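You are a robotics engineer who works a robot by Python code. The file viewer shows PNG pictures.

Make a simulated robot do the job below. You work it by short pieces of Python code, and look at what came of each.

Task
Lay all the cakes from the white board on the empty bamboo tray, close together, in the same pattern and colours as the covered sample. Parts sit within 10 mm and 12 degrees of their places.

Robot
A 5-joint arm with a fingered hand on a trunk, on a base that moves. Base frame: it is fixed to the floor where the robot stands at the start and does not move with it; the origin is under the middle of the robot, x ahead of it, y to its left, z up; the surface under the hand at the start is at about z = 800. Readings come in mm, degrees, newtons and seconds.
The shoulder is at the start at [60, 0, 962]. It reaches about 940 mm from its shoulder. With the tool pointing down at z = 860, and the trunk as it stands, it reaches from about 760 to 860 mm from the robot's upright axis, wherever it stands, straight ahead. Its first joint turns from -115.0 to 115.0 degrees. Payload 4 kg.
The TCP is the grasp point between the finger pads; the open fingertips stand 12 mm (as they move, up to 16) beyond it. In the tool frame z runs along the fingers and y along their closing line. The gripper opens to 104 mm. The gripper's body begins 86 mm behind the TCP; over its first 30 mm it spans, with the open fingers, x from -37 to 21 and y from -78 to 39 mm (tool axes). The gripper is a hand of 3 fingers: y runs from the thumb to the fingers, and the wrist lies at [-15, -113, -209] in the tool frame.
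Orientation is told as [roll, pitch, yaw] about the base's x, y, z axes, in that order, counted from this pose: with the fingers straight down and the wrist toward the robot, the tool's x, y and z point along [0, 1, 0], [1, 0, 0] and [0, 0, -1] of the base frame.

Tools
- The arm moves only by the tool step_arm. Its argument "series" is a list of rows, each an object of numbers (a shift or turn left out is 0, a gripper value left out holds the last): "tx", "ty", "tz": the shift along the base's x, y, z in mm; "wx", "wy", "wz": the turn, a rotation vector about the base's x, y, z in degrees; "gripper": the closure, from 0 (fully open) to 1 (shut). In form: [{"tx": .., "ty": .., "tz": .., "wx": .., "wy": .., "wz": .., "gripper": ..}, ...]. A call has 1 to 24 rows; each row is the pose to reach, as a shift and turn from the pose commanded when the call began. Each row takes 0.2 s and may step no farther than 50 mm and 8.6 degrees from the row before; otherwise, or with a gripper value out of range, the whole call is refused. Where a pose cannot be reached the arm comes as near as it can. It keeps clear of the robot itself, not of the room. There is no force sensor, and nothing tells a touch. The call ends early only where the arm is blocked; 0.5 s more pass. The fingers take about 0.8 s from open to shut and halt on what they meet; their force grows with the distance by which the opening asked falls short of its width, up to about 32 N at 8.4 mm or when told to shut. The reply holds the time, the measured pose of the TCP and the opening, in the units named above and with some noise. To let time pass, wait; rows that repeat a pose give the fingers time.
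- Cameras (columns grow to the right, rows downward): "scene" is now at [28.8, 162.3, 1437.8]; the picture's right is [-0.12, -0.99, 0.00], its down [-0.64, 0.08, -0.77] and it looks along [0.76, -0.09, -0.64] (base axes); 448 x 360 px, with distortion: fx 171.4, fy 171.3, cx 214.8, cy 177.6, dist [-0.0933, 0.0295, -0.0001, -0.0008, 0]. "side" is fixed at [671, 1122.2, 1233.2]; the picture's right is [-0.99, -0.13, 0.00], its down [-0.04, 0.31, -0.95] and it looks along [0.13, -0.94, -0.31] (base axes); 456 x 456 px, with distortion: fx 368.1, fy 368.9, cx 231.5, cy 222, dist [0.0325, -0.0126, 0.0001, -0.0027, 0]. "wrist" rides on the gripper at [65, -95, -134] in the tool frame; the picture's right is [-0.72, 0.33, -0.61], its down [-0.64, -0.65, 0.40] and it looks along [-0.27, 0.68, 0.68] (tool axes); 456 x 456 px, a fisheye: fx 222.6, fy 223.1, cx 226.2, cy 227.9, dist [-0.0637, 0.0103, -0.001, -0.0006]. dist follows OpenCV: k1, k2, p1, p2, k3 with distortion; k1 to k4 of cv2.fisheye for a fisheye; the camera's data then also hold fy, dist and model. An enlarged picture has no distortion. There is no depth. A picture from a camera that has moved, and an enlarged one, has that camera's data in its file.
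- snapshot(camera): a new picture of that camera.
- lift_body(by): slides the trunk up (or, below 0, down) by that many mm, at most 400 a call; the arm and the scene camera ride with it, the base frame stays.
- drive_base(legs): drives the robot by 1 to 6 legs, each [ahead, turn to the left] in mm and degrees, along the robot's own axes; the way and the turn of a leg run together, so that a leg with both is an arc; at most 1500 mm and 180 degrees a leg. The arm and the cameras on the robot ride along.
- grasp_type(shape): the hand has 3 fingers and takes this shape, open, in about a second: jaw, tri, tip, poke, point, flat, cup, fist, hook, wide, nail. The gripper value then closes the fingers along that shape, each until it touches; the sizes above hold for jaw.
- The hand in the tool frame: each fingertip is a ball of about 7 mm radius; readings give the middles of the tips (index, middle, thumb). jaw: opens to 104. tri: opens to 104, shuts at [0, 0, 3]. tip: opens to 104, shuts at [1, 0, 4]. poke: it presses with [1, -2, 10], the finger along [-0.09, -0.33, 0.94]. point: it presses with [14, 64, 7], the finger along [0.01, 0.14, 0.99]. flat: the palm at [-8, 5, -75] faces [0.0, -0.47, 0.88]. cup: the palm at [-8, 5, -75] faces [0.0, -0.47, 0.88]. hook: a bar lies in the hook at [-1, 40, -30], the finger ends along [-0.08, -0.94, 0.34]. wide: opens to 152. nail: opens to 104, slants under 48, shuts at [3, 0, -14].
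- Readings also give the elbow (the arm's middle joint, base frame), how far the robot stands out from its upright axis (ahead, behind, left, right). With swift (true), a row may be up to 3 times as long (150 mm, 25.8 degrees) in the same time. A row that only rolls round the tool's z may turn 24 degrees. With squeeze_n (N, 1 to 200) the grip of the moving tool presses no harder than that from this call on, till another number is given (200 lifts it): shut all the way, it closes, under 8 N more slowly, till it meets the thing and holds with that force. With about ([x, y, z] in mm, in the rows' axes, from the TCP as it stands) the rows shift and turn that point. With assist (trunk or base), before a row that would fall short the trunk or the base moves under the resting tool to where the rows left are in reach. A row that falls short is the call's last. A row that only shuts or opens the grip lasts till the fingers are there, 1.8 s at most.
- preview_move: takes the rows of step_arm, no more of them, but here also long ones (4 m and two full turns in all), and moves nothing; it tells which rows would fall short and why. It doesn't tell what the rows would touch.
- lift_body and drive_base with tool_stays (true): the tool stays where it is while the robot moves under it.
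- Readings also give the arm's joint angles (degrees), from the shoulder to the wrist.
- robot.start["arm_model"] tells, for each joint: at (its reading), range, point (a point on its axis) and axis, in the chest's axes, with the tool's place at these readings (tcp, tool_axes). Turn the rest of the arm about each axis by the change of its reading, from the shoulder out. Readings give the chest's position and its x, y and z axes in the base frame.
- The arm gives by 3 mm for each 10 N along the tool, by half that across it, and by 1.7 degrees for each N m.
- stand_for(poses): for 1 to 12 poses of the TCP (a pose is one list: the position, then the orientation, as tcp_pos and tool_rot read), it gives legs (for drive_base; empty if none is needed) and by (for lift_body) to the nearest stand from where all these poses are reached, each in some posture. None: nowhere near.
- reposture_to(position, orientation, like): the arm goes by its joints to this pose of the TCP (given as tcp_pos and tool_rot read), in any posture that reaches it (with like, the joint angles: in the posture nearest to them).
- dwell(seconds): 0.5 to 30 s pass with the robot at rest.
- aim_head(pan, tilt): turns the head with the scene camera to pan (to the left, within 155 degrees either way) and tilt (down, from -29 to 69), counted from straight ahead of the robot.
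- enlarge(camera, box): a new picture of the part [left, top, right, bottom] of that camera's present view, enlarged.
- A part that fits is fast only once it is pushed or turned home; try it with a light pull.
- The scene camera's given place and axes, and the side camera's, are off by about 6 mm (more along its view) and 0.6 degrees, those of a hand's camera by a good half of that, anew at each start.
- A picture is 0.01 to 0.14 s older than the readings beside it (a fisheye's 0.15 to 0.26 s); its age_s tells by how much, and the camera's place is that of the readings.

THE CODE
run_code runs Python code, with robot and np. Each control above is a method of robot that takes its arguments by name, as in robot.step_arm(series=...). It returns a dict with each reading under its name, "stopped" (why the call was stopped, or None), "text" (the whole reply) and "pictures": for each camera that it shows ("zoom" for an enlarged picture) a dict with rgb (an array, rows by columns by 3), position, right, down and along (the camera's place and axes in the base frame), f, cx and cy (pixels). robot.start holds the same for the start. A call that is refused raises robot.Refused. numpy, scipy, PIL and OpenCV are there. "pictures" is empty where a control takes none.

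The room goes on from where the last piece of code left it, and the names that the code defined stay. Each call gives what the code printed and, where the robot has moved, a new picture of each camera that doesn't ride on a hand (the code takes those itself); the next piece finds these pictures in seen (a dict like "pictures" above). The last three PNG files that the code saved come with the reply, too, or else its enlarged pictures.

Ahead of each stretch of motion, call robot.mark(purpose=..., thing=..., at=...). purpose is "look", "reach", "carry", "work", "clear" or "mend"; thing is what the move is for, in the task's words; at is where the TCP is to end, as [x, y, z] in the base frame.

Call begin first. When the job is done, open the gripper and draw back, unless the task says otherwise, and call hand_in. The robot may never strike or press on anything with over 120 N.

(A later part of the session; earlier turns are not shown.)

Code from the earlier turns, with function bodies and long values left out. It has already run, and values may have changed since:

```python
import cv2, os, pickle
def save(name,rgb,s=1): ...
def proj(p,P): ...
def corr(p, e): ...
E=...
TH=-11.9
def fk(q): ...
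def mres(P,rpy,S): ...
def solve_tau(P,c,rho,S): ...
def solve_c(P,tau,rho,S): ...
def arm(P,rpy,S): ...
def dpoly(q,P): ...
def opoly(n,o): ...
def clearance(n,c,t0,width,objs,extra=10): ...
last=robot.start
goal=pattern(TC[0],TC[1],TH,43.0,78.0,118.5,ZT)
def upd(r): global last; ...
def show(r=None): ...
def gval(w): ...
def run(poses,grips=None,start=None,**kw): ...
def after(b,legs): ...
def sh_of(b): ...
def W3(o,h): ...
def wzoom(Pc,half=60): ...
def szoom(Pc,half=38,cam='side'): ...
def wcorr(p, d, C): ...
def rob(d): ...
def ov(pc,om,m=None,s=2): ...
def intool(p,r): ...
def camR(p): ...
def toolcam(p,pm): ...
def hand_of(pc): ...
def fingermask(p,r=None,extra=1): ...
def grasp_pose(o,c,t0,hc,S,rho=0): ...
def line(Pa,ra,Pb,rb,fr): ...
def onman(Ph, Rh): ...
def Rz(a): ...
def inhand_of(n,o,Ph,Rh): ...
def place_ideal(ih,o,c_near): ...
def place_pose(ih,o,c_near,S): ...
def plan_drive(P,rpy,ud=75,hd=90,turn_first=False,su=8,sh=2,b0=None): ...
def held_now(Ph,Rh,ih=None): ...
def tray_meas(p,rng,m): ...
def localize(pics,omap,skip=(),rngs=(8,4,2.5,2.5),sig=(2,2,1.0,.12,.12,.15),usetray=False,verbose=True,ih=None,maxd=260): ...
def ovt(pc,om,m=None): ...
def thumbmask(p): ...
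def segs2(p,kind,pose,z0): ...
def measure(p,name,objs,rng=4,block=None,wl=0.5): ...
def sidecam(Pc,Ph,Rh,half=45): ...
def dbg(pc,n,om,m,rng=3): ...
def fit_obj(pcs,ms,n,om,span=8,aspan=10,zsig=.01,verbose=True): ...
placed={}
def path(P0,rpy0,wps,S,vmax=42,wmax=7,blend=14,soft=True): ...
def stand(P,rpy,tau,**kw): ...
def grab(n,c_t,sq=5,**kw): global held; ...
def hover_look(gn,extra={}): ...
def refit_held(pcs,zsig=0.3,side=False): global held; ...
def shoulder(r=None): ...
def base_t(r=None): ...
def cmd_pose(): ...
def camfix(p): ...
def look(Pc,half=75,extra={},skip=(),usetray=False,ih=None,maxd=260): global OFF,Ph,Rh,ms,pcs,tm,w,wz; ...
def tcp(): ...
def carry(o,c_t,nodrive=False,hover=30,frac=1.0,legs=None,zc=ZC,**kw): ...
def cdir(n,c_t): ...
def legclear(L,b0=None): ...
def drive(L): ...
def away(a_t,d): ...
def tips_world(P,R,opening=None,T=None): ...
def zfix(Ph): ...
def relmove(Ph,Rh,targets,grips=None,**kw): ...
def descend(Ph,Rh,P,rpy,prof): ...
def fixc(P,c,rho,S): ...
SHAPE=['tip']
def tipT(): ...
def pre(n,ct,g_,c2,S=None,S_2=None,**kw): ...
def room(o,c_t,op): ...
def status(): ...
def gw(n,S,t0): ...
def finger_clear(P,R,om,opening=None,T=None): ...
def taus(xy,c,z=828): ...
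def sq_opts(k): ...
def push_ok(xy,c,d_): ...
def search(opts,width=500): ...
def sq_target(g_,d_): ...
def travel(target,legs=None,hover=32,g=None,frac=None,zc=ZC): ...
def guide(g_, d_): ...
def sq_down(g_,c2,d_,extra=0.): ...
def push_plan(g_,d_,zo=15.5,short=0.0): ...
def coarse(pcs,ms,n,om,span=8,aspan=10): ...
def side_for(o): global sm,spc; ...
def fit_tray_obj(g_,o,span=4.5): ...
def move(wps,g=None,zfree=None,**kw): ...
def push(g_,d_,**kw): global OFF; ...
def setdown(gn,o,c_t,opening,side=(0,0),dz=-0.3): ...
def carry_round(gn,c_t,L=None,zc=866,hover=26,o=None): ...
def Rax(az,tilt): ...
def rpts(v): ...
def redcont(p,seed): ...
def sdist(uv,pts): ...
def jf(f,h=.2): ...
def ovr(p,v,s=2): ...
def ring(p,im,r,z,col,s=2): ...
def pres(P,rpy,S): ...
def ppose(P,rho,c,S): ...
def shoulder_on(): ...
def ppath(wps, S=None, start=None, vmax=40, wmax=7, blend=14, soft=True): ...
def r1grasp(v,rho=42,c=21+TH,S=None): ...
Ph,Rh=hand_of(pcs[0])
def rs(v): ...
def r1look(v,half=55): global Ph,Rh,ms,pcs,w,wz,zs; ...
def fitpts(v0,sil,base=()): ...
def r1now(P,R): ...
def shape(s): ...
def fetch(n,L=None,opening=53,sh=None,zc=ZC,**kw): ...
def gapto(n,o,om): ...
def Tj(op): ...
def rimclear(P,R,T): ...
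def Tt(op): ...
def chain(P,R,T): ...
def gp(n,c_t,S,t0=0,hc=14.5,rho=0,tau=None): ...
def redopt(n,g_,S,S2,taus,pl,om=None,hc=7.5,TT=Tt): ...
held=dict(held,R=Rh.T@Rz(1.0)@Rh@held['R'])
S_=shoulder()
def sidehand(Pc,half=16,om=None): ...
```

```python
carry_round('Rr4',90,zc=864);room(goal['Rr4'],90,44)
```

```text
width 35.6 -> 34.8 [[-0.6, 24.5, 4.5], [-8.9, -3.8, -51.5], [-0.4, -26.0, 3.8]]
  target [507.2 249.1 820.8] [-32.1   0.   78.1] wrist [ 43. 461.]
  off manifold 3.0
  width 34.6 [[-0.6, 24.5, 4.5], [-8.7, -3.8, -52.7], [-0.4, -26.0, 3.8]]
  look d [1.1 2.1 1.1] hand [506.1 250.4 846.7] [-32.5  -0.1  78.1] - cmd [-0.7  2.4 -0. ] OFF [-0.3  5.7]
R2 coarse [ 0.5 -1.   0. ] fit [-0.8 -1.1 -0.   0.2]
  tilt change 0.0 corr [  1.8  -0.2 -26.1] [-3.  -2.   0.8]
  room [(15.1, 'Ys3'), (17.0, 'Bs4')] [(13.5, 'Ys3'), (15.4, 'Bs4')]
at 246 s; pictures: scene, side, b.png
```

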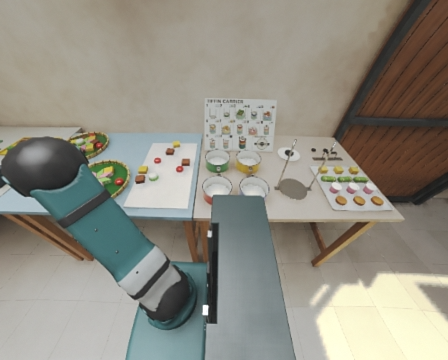

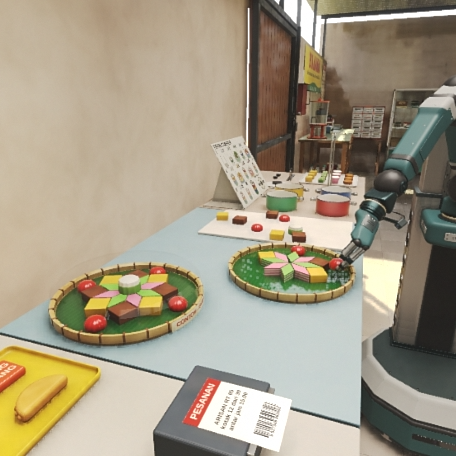

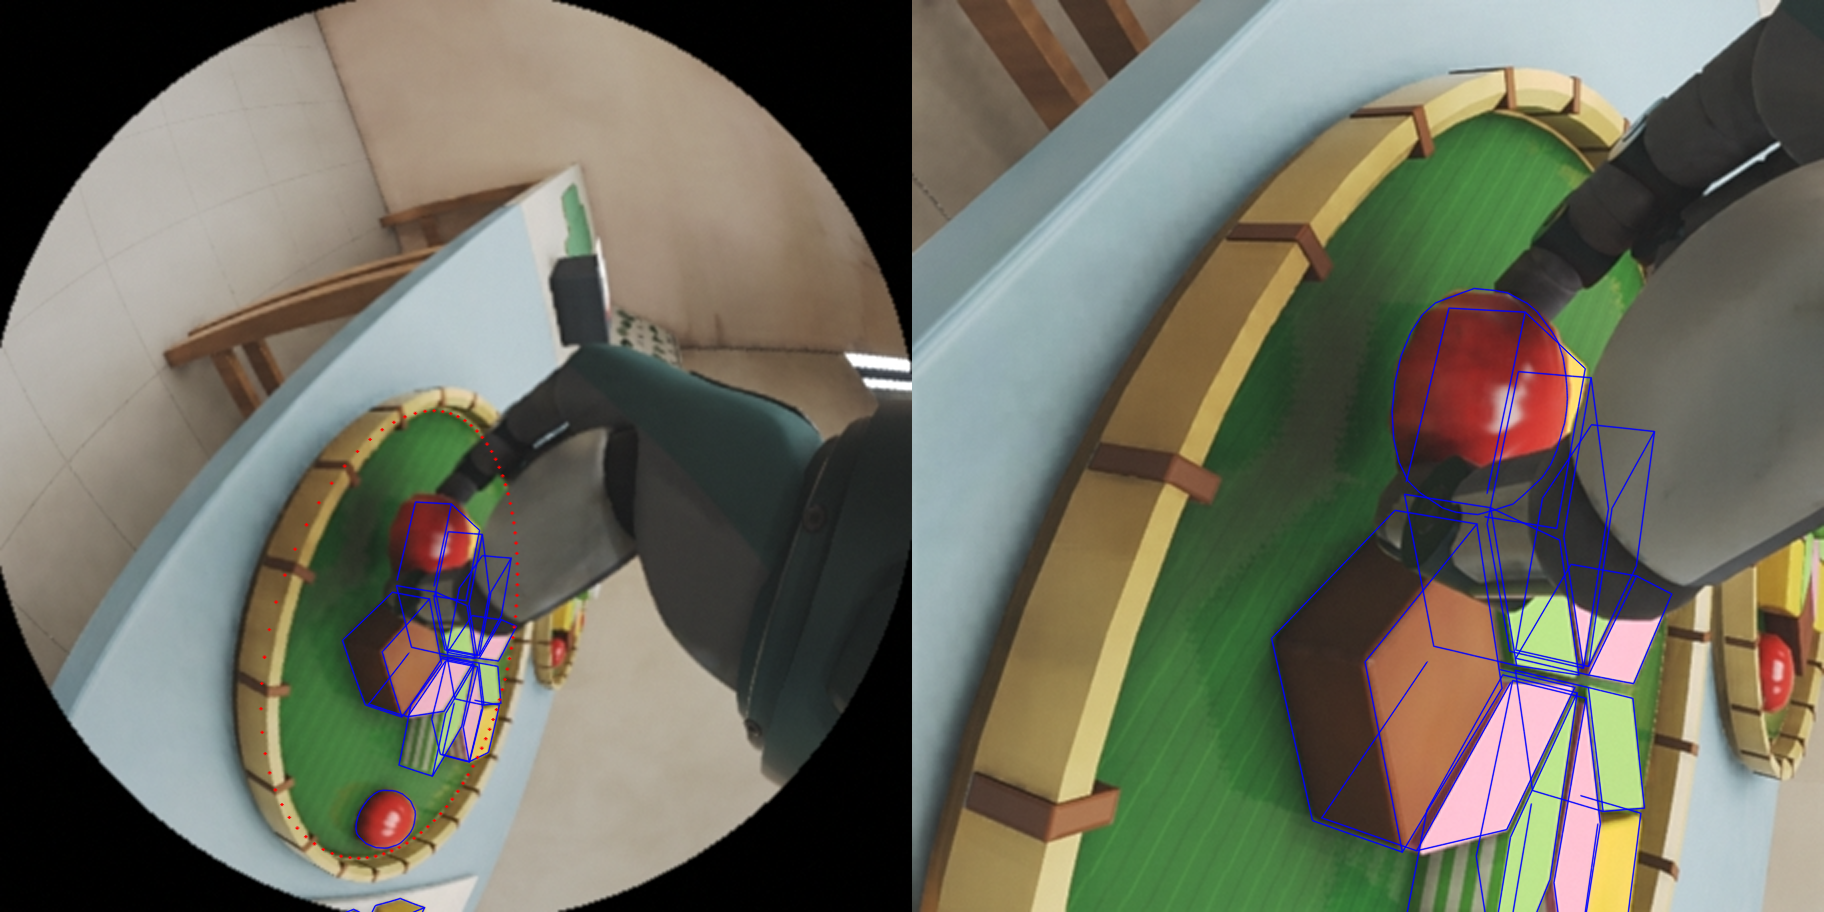

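```python
setdown('Rr4',goal['Rr4'],90,46,dz=0.8);status()
```

```text
look d [2.5 0.2 0.9] hand [508.2 251.  821.7] [-32.   -0.1  77.6] - cmd [-0.2  0.2  0.1] OFF [-0.5  5.9]
  hand-plan [0.2 0.8 0.2] width 44.8
Rr4 coarse [6.  1.5 0. ] fit [ 1.2  0.8  0.  -0. ]
{'Gd4': [-0.0, 0.2, -0.1], 'Gd0': [-0.0, -0.4, -2.2], 'Pd3': [0.0, -0.7, 0.6], 'Pd5': [-1.3, -0.3, 0.9], 'Pd7': [0.4, -0.0, -3.2], 'Pd1': [-0.7, 0.1, -0.4], 'Gd6': [-0.4, 1.2, 2.2], 'Gd2': [-0.3, 0.4, 1.3], 'Ys7': [-0.1, -0.8, 0.2], 'Rr6': [-0.9, 0.7, -0.0], 'Bs4': [-0.1, -2.3, -1.9], 'Ys3': [0.4, 0.2, 0.0], 'Rr4': [1.2, 0.8, 0.0]}
at 248 s; pictures: scene, side, c.png
```

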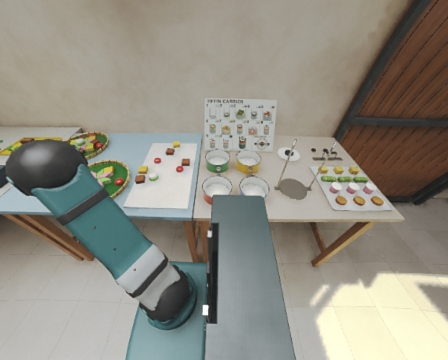

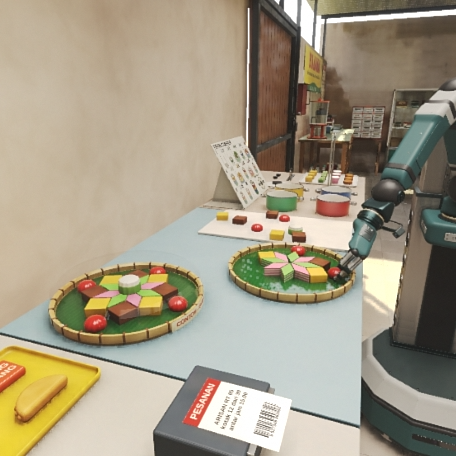

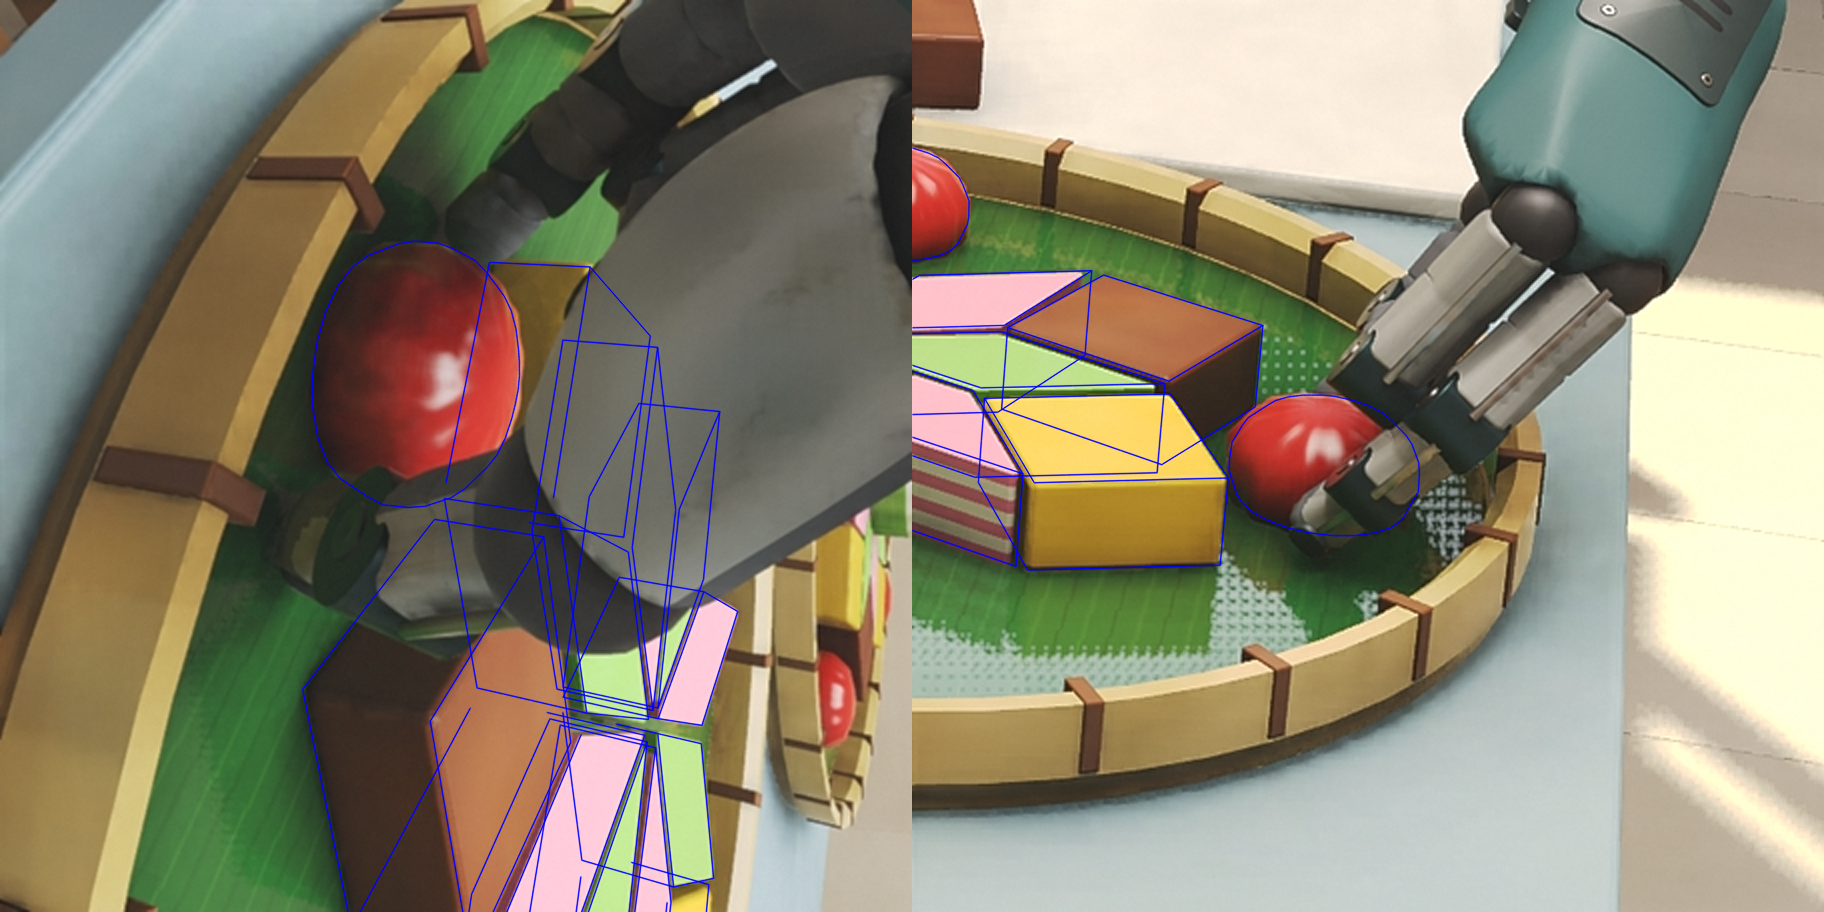

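```python
for w_ in (220,250,280): pre('B4',0,sq_target('Bs6',337.5),-22.5,S_2=sh_of(np.array([77,w_,89.5])))
print(gapto('Bs6',sq_target('Bs6',337.5),placed))
for w_ in (220,250,280):
    S_=sh_of(np.array([77,w_,89.5]))
    P,rpy=gp('R1',0,S_,tau=35,hc=8);print(w_,'R1 q1',round(89.5+TH-arm(P,rpy,S_)[0],1))
    P,rpy=gp('B1',0,S_);print('   B1',np.round(rpy,1),'q1',round(89.5+TH-arm(P,rpy,S_)[0],1),round(arm(P,rpy,S_)[1]))
```

```text
B4 [8.8 0.  1.6] psi 25.0 q1 64.1 wrist 449 tilt change 5.4 place wrist [-16. 416.]
   pick room [(4.1, 'Y3'), (43.3, 'C1')] place room [(31.6, 'Ys7'), (2.3, 'Gd6')]
B4 [8.8 0.  1.6] psi 25.0 q1 64.1 wrist 449 tilt change 2.9 place wrist [-19. 423.]
   pick room [(4.1, 'Y3'), (43.3, 'C1')] place room [(31.5, 'Ys7'), (2.5, 'Gd6')]
B4 [8.8 0.  1.6] psi 25.0 q1 64.1 wrist 449 tilt change 0.6 place wrist [-22. 429.]
   pick room [(4.1, 'Y3'), (43.3, 'C1')] place room [(31.3, 'Ys7'), (2.6, 'Gd6')]
[(1.2, 'Pd7'), (3.6, 'Ys7'), (15.3, 'Rr6')]
220 R1 q1 110.2
   B1 [-13.8   0.  -13.9] q1 109.1 666
250 R1 q1 112.5
   B1 [-15.5   0.  -13.9] q1 111.0 674
280 R1 q1 114.8
   B1 [-17.2   0.  -13.9] q1 112.9 684
at 248 s; pictures: none, as the robot has not moved
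```

```python
fetch('B4',opening=52)
o=sq_target('Bs6',337.5);Pi,ri=place_ideal(held,o,-22.5+TH);print(Pi.round(1),ri.round(1))
for dt in (2,3,4): L,b=stand(Pi,ri,ri[0]+dt,ud=96,hd=86.5);print(legclear(L))
```

```text
target [ 5.941e+02 -5.000e-01  8.298e+02] [8.8 0.  1.6] wrist [ 13. 449.]
  look d [ 2.2 -2.8  1.2] hand [594.5  -3.  862.3] [ 8.6 -0.3  1.8] - cmd [ 0.3 -2.1  1.5] OFF [-0.2  3.8]
B4 coarse [-0.5  0.  -1. ] fit [-0.2 -0.2 -0.   0. ]
  off 1.0 corr [ -0.6   2.3 -32.5] [8.9 0.  1.6]
  width 37.4 [[-0.3, 25.9, 4.1], [-9.3, -4.5, -51.4], [0.6, -27.2, 2.9]]
  look d [ 1.1 -0.6 -0.2] hand [5.942e+02 8.000e-01 8.306e+02] [ 8.8 -0.1  1.6] - cmd [-0.1  1.   0.4] OFF [-0.3  4.8]
  hand-plan [0.3 1.5 0.8]
B4 coarse [-1.  1. -1.] fit [-0.6  1.   0.3  0. ]
  in hand [-1.1 -0.9  8.5]
[660.4 132.8 829.5] [  8.8  -0.1 -34.6]
plan [[459.8, -2.3]] -> [ 97.1 261.5  86.8] q1 95.6 wrist dist 404
23.272899045525037
plan [[447.9, -2.3]] -> [ 96.9 249.5  86.7] q1 94.3 wrist dist 401
23.294177825266672
plan [[436.2, -2.4]] -> [ 96.6 237.8  86.7] q1 93.1 wrist dist 399
23.252822793245116
at 254 s; pictures: scene, side, a.png
```

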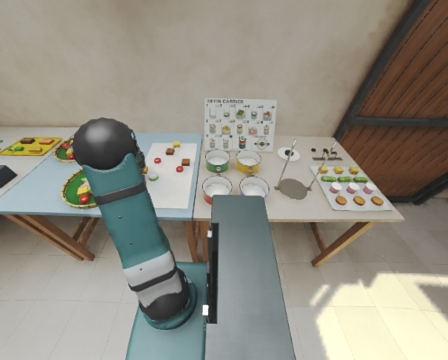

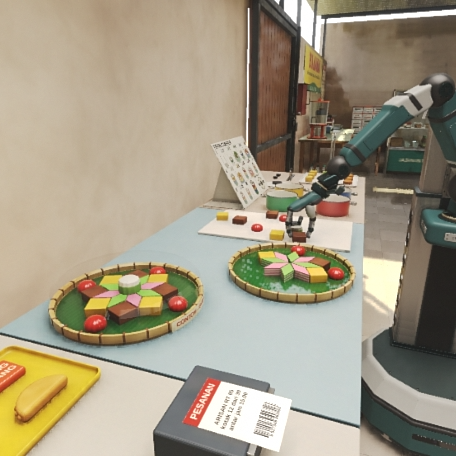

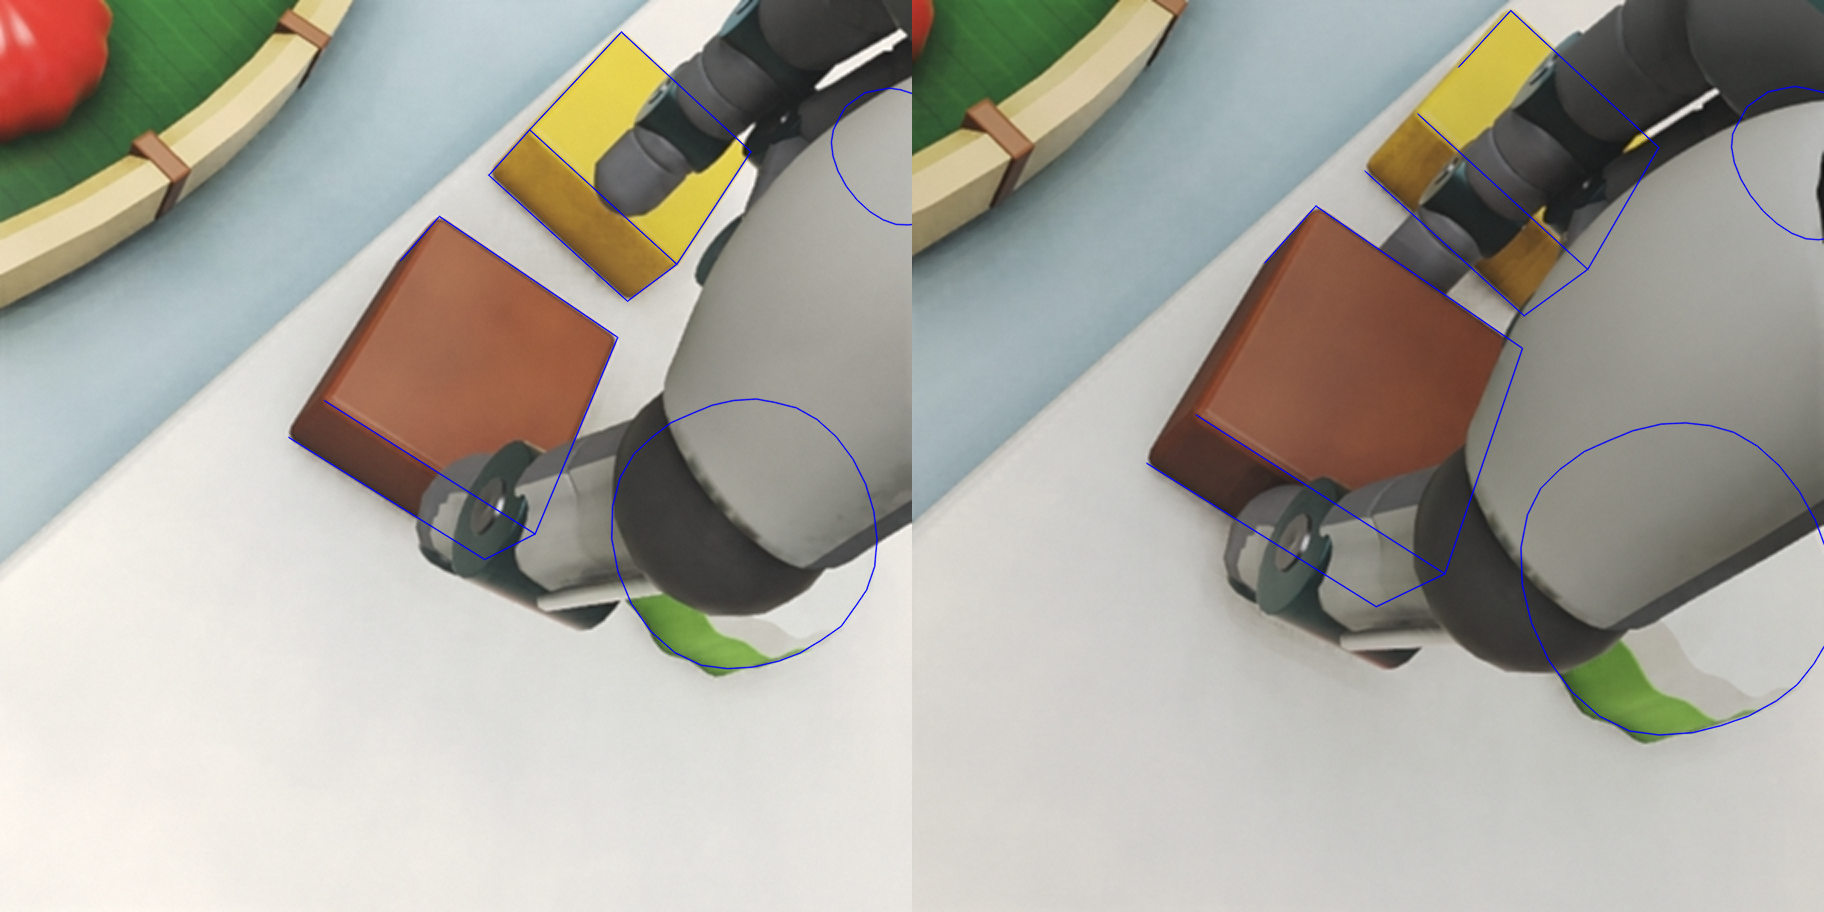

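```python
def sq_down(g_,c2,d_,extra=0.,lat=0.):
    o=sq_target(g_,d_)+np.r_[away(d_,extra)+guide(g_,d_)*lat,0,0];setdown(g_,o,c2,48.5,side=guide(g_,d_)*2.0,dz=0.0)
def refit_held(pcs,zsig=0.3,side=False):
    global held
    Ph,Rh=hand_of(pcs[0]);hn=held_now(Ph,Rh);n=held['n']
    o=fit_obj(pcs,[thumbmask(p) for p in pcs],n,{n:hn},span=4,aspan=6,zsig=zsig)
    k=1 if abs(o[2]-hn[2])>3.5 else 0.3
    held=dict(held,p=Rh.T@(W3(o,held['h']/2)-Ph),R=Rh.T@Rz(k*(o[2]-hn[2]))@Rh@held['R']);return o
L,b=stand(Pi,ri,ri[0]+3,ud=96,hd=86.5)
carry(o,-22.5,legs=L);print(last['grip_width']);room(o,-22.5,48.5)
```

```text
plan [[447.9, -2.3]] -> [ 96.9 249.5  86.7] q1 94.3 wrist dist 401
  swing 0.8 1 hand [ 600. -106.] -> [620. 320.]
  clear of the table legs by 23
drove [[447.9, -2.3]] -> [ 96.9 251.3  86.8] t 259.7
  target [660.1 132.4 829.5] [ 11.6  -0.1 -34.6] wrist [-20. 401.]
  look d [ 0.8 -1.2  1.6] hand [660.  132.1 861.2] [ 11.6  -0.1 -34.6] - cmd [ 0.1 -0.6  1.4] OFF [-0.2  4.2]
B4 coarse [ 0.   0.5 -2. ] fit [-0.   0.5 -2.3  0. ]
  tilt change 2.4 corr [  0.3  -0.1 -31.7]
36.6
  room [(29.6, 'Ys7'), (7.3, 'Gd6')] [(33.1, 'Ys7'), (3.9, 'Gd6')]
at 261 s; pictures: scene, side, b.png
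```

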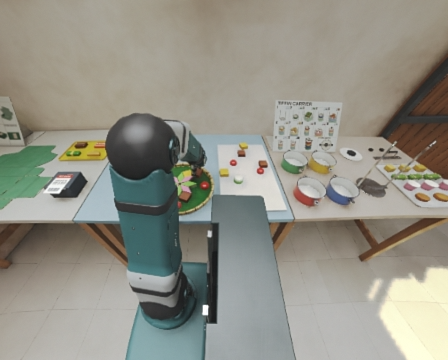

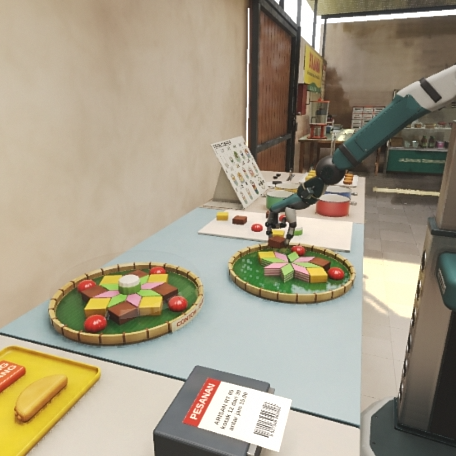

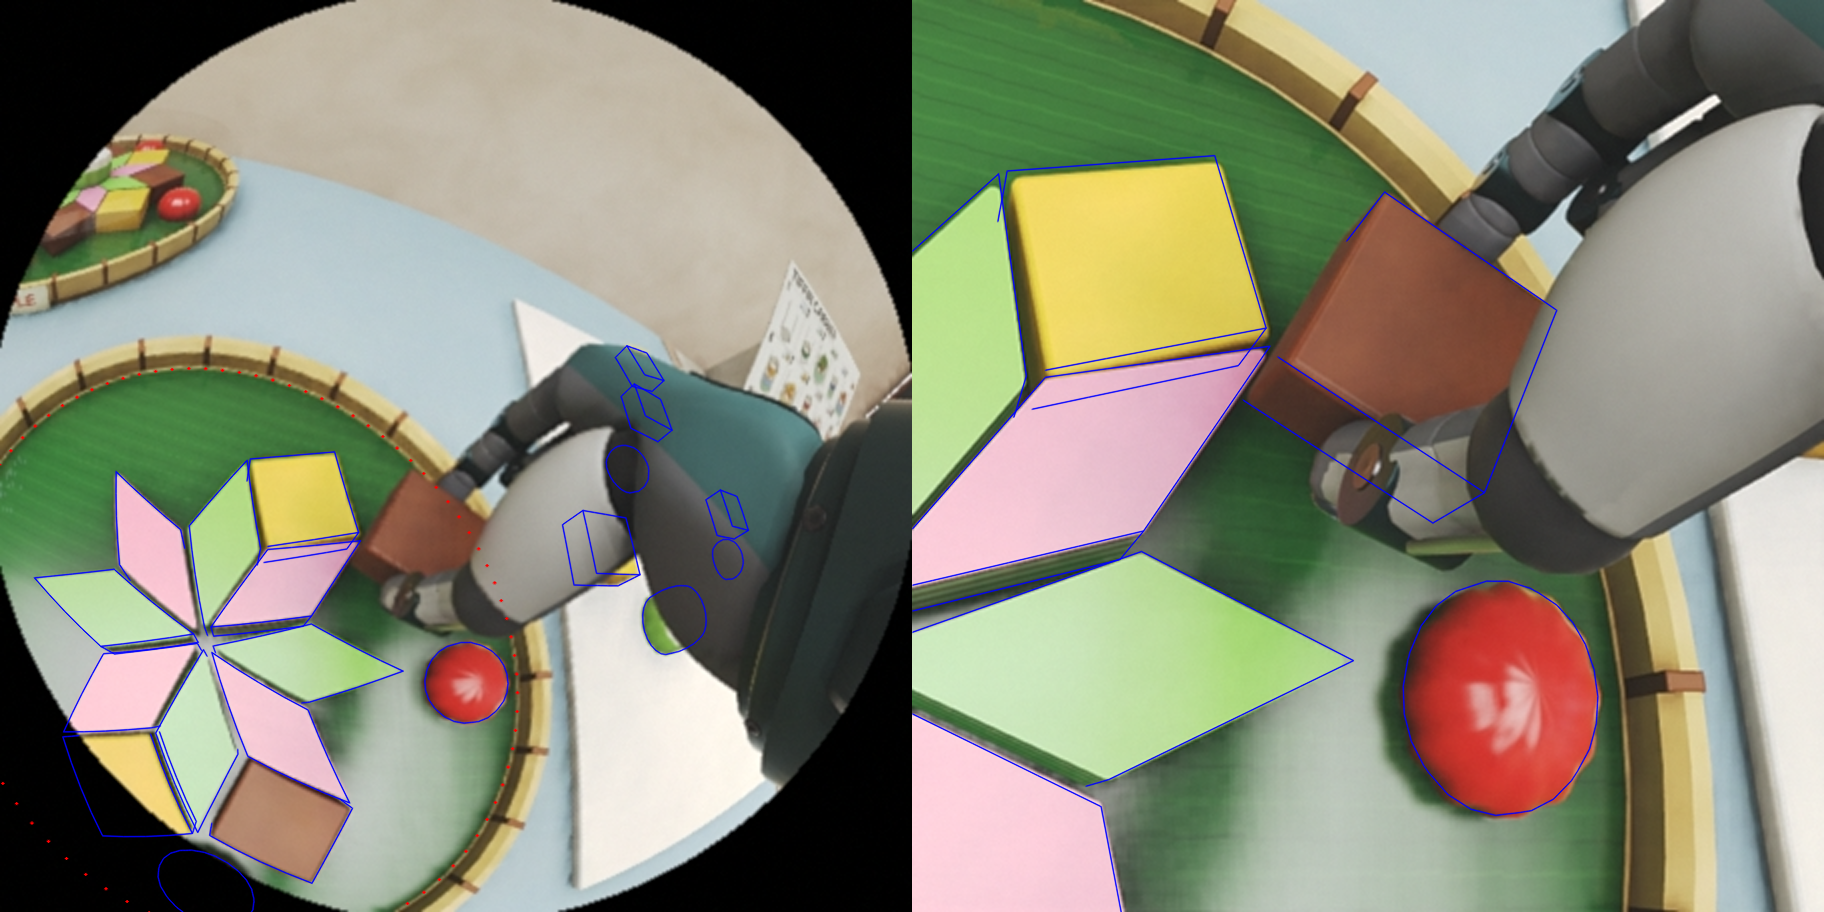

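```python
sq_down('Bs6',-22.5,337.5,extra=0.,lat=1.2);print(gapto('Bs6',placed['Bs6'],placed),gapto('Bs6',goal['Bs6'],placed),last['fingertips'])
push_plan('Bs6',337.5,short=-0.3)
```

```text
look d [ 0.4 -2.6 -0.5] hand [659.7 131.3 830.1] [ 11.2  -0.3 -34. ] - cmd [-0.2  0.2  1.1] OFF [-0.3  4.5]
  hand-plan [0.2 0.3 0.6] width 48.1
Bs6 coarse [-1.  -0.5  2. ] fit [-0.   1.1 -0.   0. ]
[(1.4, 'Pd7'), (3.9, 'Ys7'), (14.8, 'Rr6')] [(1.2, 'Pd7'), (2.5, 'Gd6'), (4.3, 'Ys7')] [[-0.1, 31.6, 3.7], [-9.0, -3.7, -49.6], [-0.1, -33.0, 2.5]]
  rock 14.5 gap 5.8 push [-23.3  16.3   0. ] least room (16.6, 'Pd7') (2.8, 'Gd6') wrist [-20. 467.]
at 263 s; pictures: scene, side, c.png
```

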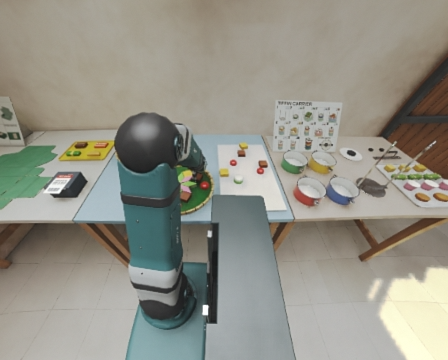

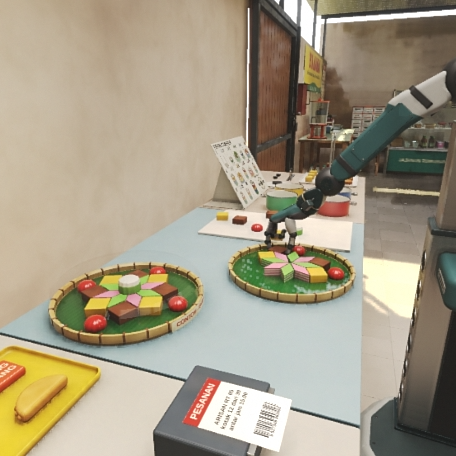

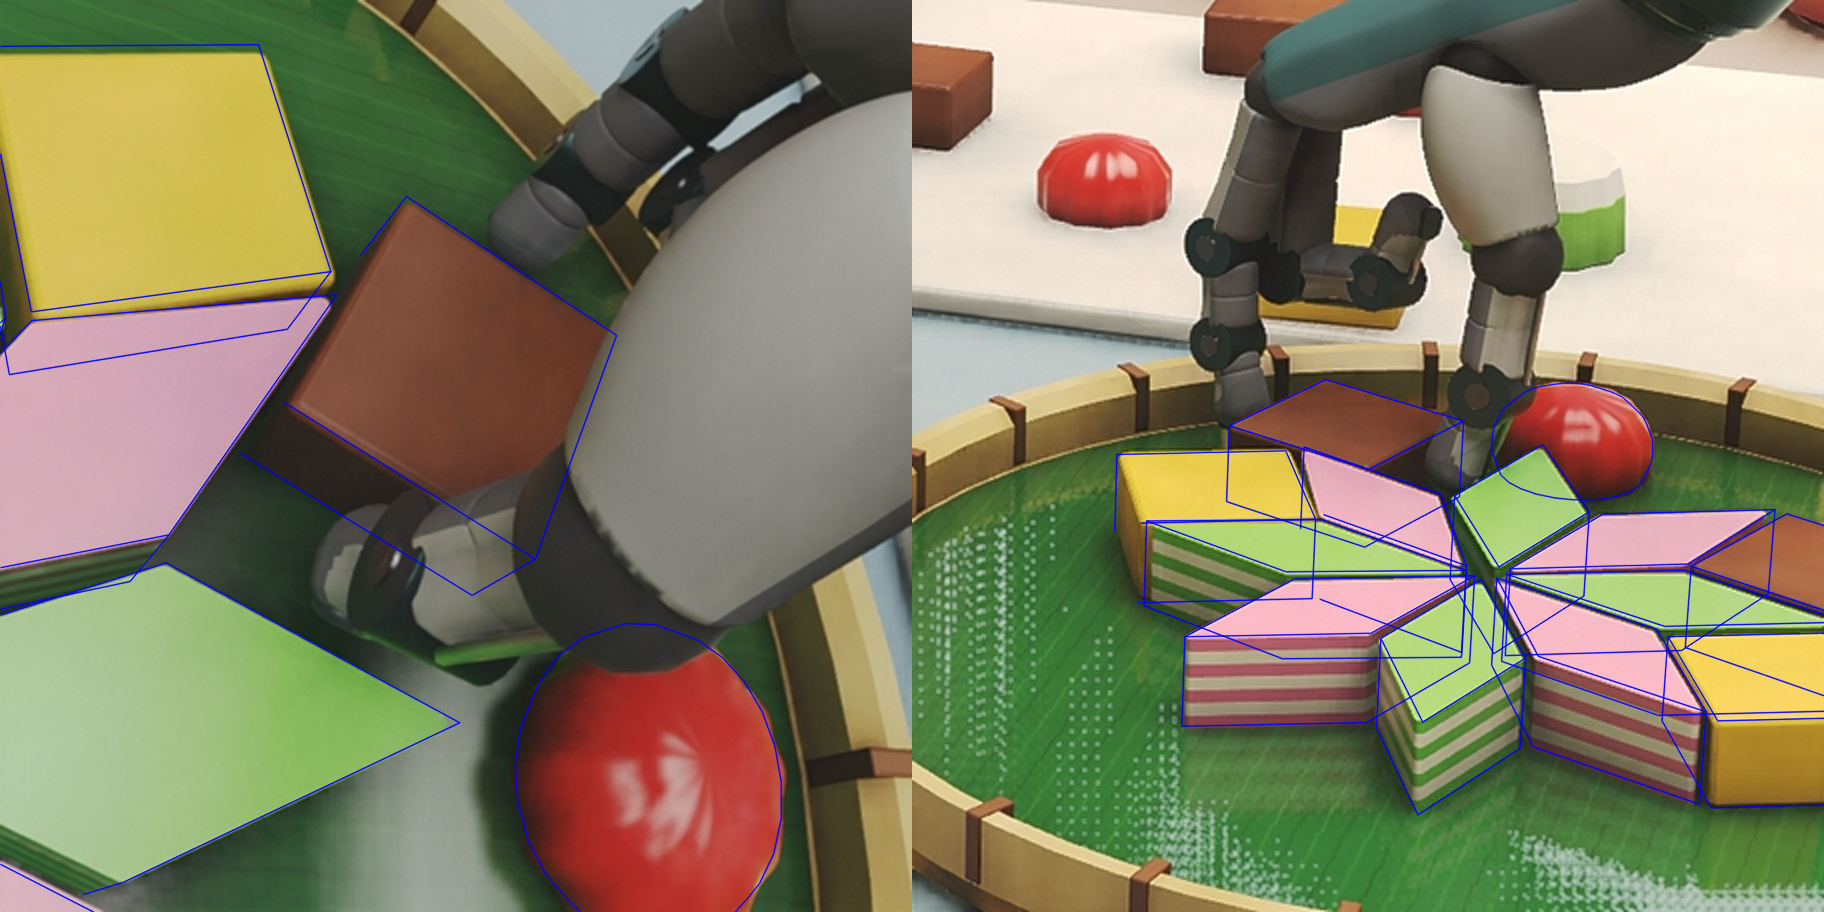

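```python
push('Bs6',337.5,short=-0.2);status()
S_=shoulder();redopt('R1','Rr0',S_,S_,(25,30,35,40),placed)
P,rpy=gp('R1',0,S_,tau=35,hc=8);print('q1',base_t()[2]+TH-arm(P,rpy,S_)[0])
```

```text
rock 14.5 gap 5.8 push [-23.2  16.2   0. ] least room (16.6, 'Pd7') (2.8, 'Gd6') wrist [-20. 467.]
  look d [-0.1 -2.4 -0.5] hand [638.4 145.7 837.1] [  7.3  14.6 -33.9] - cmd [-0.4 -1.7 -0.7] OFF [-0.7  2.7]
  hand-plan [-0.3 -1.5 -0.5]
Bs6 coarse [-3.  -1.5  0. ] fit [-1.5  0.7 -0.3 -0. ]
  along, across -1.6 0.3
{'Gd4': [-0.0, 0.2, -0.1], 'Gd0': [-0.0, -0.4, -2.2], 'Pd3': [0.0, -0.7, 0.6], 'Pd5': [-1.3, -0.3, 0.9], 'Pd7': [0.4, -0.0, -3.2], 'Pd1': [-0.7, 0.1, -0.4], 'Gd6': [-0.4, 1.2, 2.2], 'Gd2': [-0.3, 0.4, 1.3], 'Ys7': [-0.1, -0.8, 0.2], 'Rr6': [-0.9, 0.7, -0.0], 'Bs4': [-0.1, -2.3, -1.9], 'Ys3': [0.4, 0.2, 0.0], 'Rr4': [1.2, 0.8, 0.0], 'Bs6': [-1.5, 0.7, -0.3]}
  R1 tau 25 c -53 wr 526 pick (20.4, 'Y3') | c -29 wr 438 place (3.7, 'Gd0') rim -3.7
  R1 tau 30 c -57 wr 514 pick (21.1, 'Y3') | c -34 wr 426 place (5.3, 'Gd0') rim -3.5
  R1 tau 35 c -61 wr 503 pick (21.8, 'Y3') | c -37 wr 414 place (6.6, 'Gd0') rim -2.6
  R1 tau 40 c -64 wr 491 pick (22.3, 'Y3') | c -41 wr 403 place (7.7, 'Gd0') rim -1.3
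q1 110.64425715301005
at 265 s; pictures: scene, side, c.png
```

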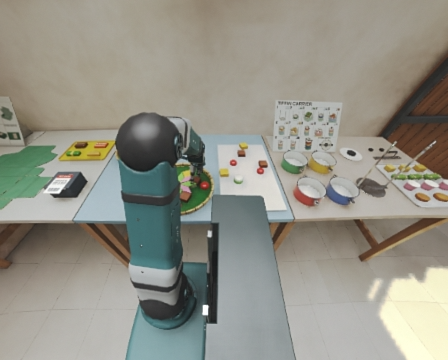

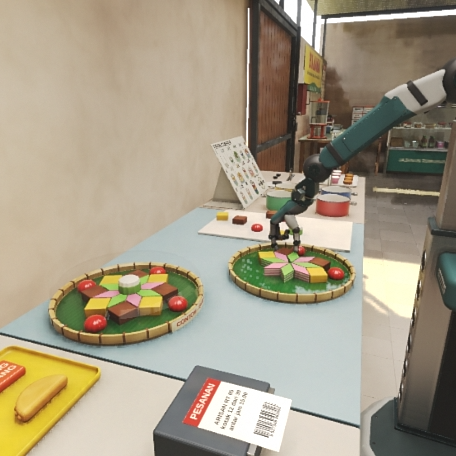

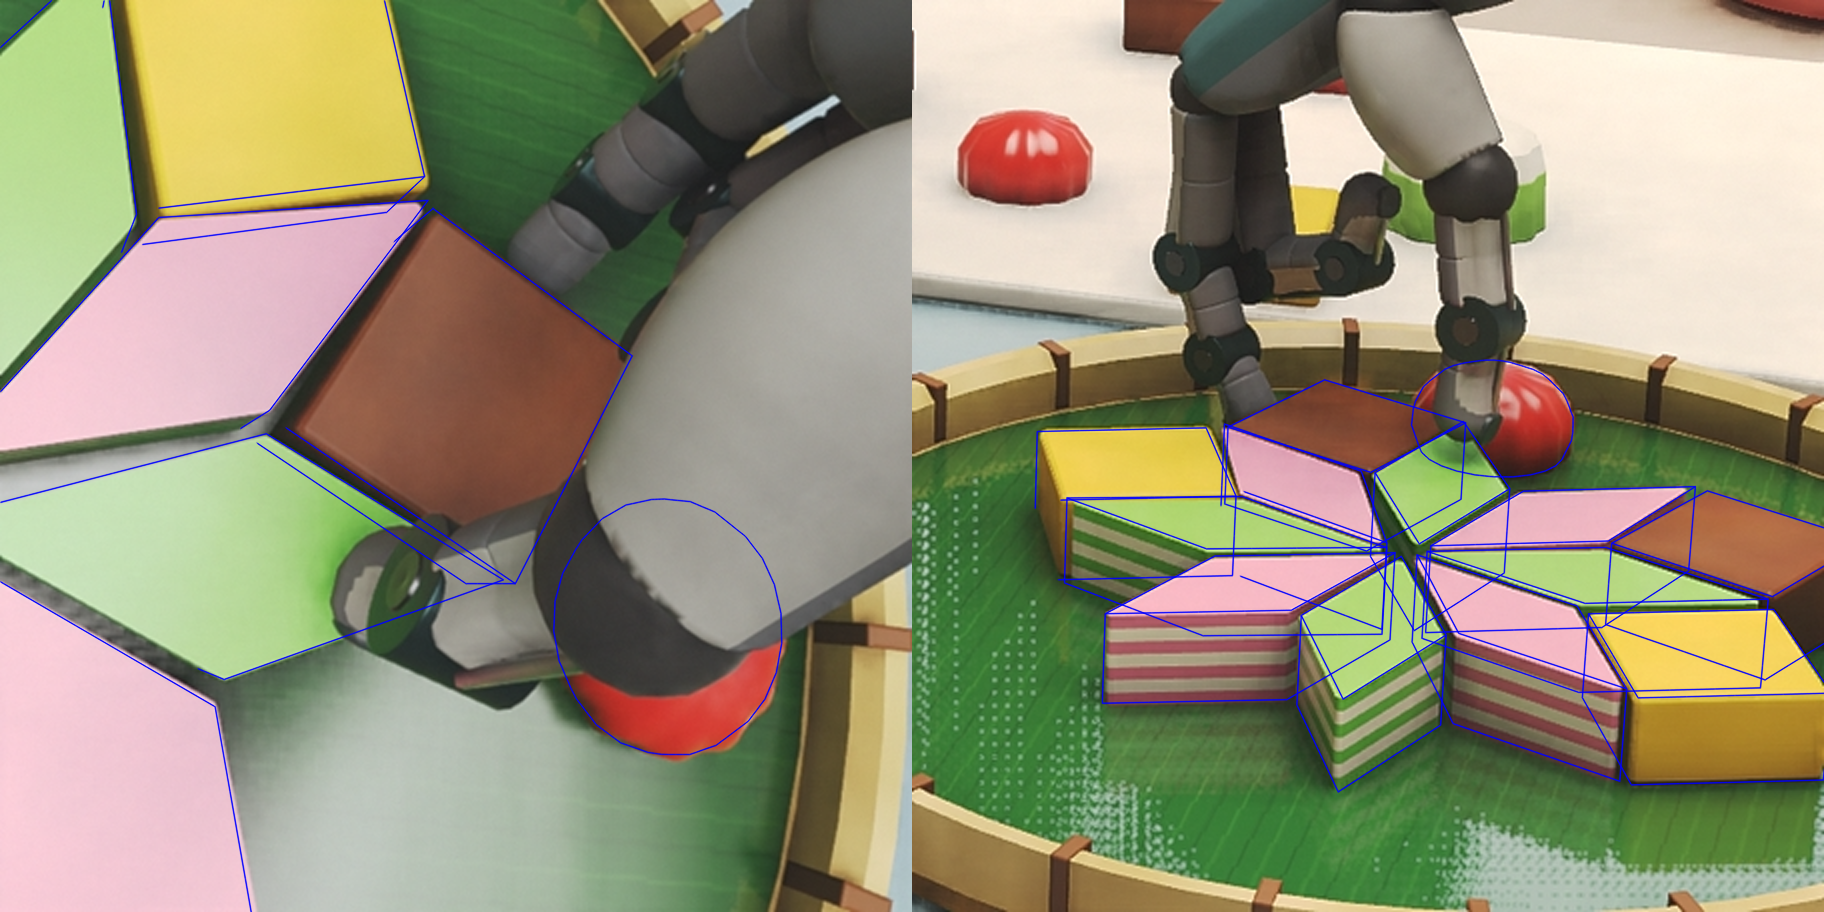

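```python
fetch('R1',opening=49,tau=34,hc=8.2,zc=880)
save('b.png',sidehand(Ph),1);print(last['joint angles'])
```

```text
target [729.8 -80.  822.9] [ 34.    0.  -72.2] wrist [-36. 505.]
  look d [ 2.2 -1.8 -1.2] hand [730.3 -80.6 853.4] [ 34.   -0.1 -72.2] - cmd [ 0.2 -0.4 -1.8] OFF [-0.4  3.2]
R1 coarse [-1.   0.5  0. ] fit [-0.1  0.3  0.  -0. ]
  off 0.4 corr [ -0.5   0.9 -30.6] [ 34.    0.  -72.2]
  width 36.2 [[0.0, 23.7, 4.2], [-9.2, -3.7, -47.4], [1.1, -26.0, 2.5]]
  look d [ 1.6 -0.5 -3.2] hand [729.7 -78.9 821.3] [ 33.9   0.  -72.1] - cmd [ 0.4  0.8 -1.2] OFF [0.1 4. ]
  hand-plan [-0.1  0.7 -1.5]
R1 coarse [-1.5  2.5  0. ] fit [-0.9  2.5  0.  -0. ]
  in hand [ 2.2 -2.4 -0. ]
  ball heights [817.8 819.9]
[110.6, 36.0, 0.0, 99.6, 0.0, -4.2, 48.3]
at 270 s; pictures: scene, side, a.png, b.png
```

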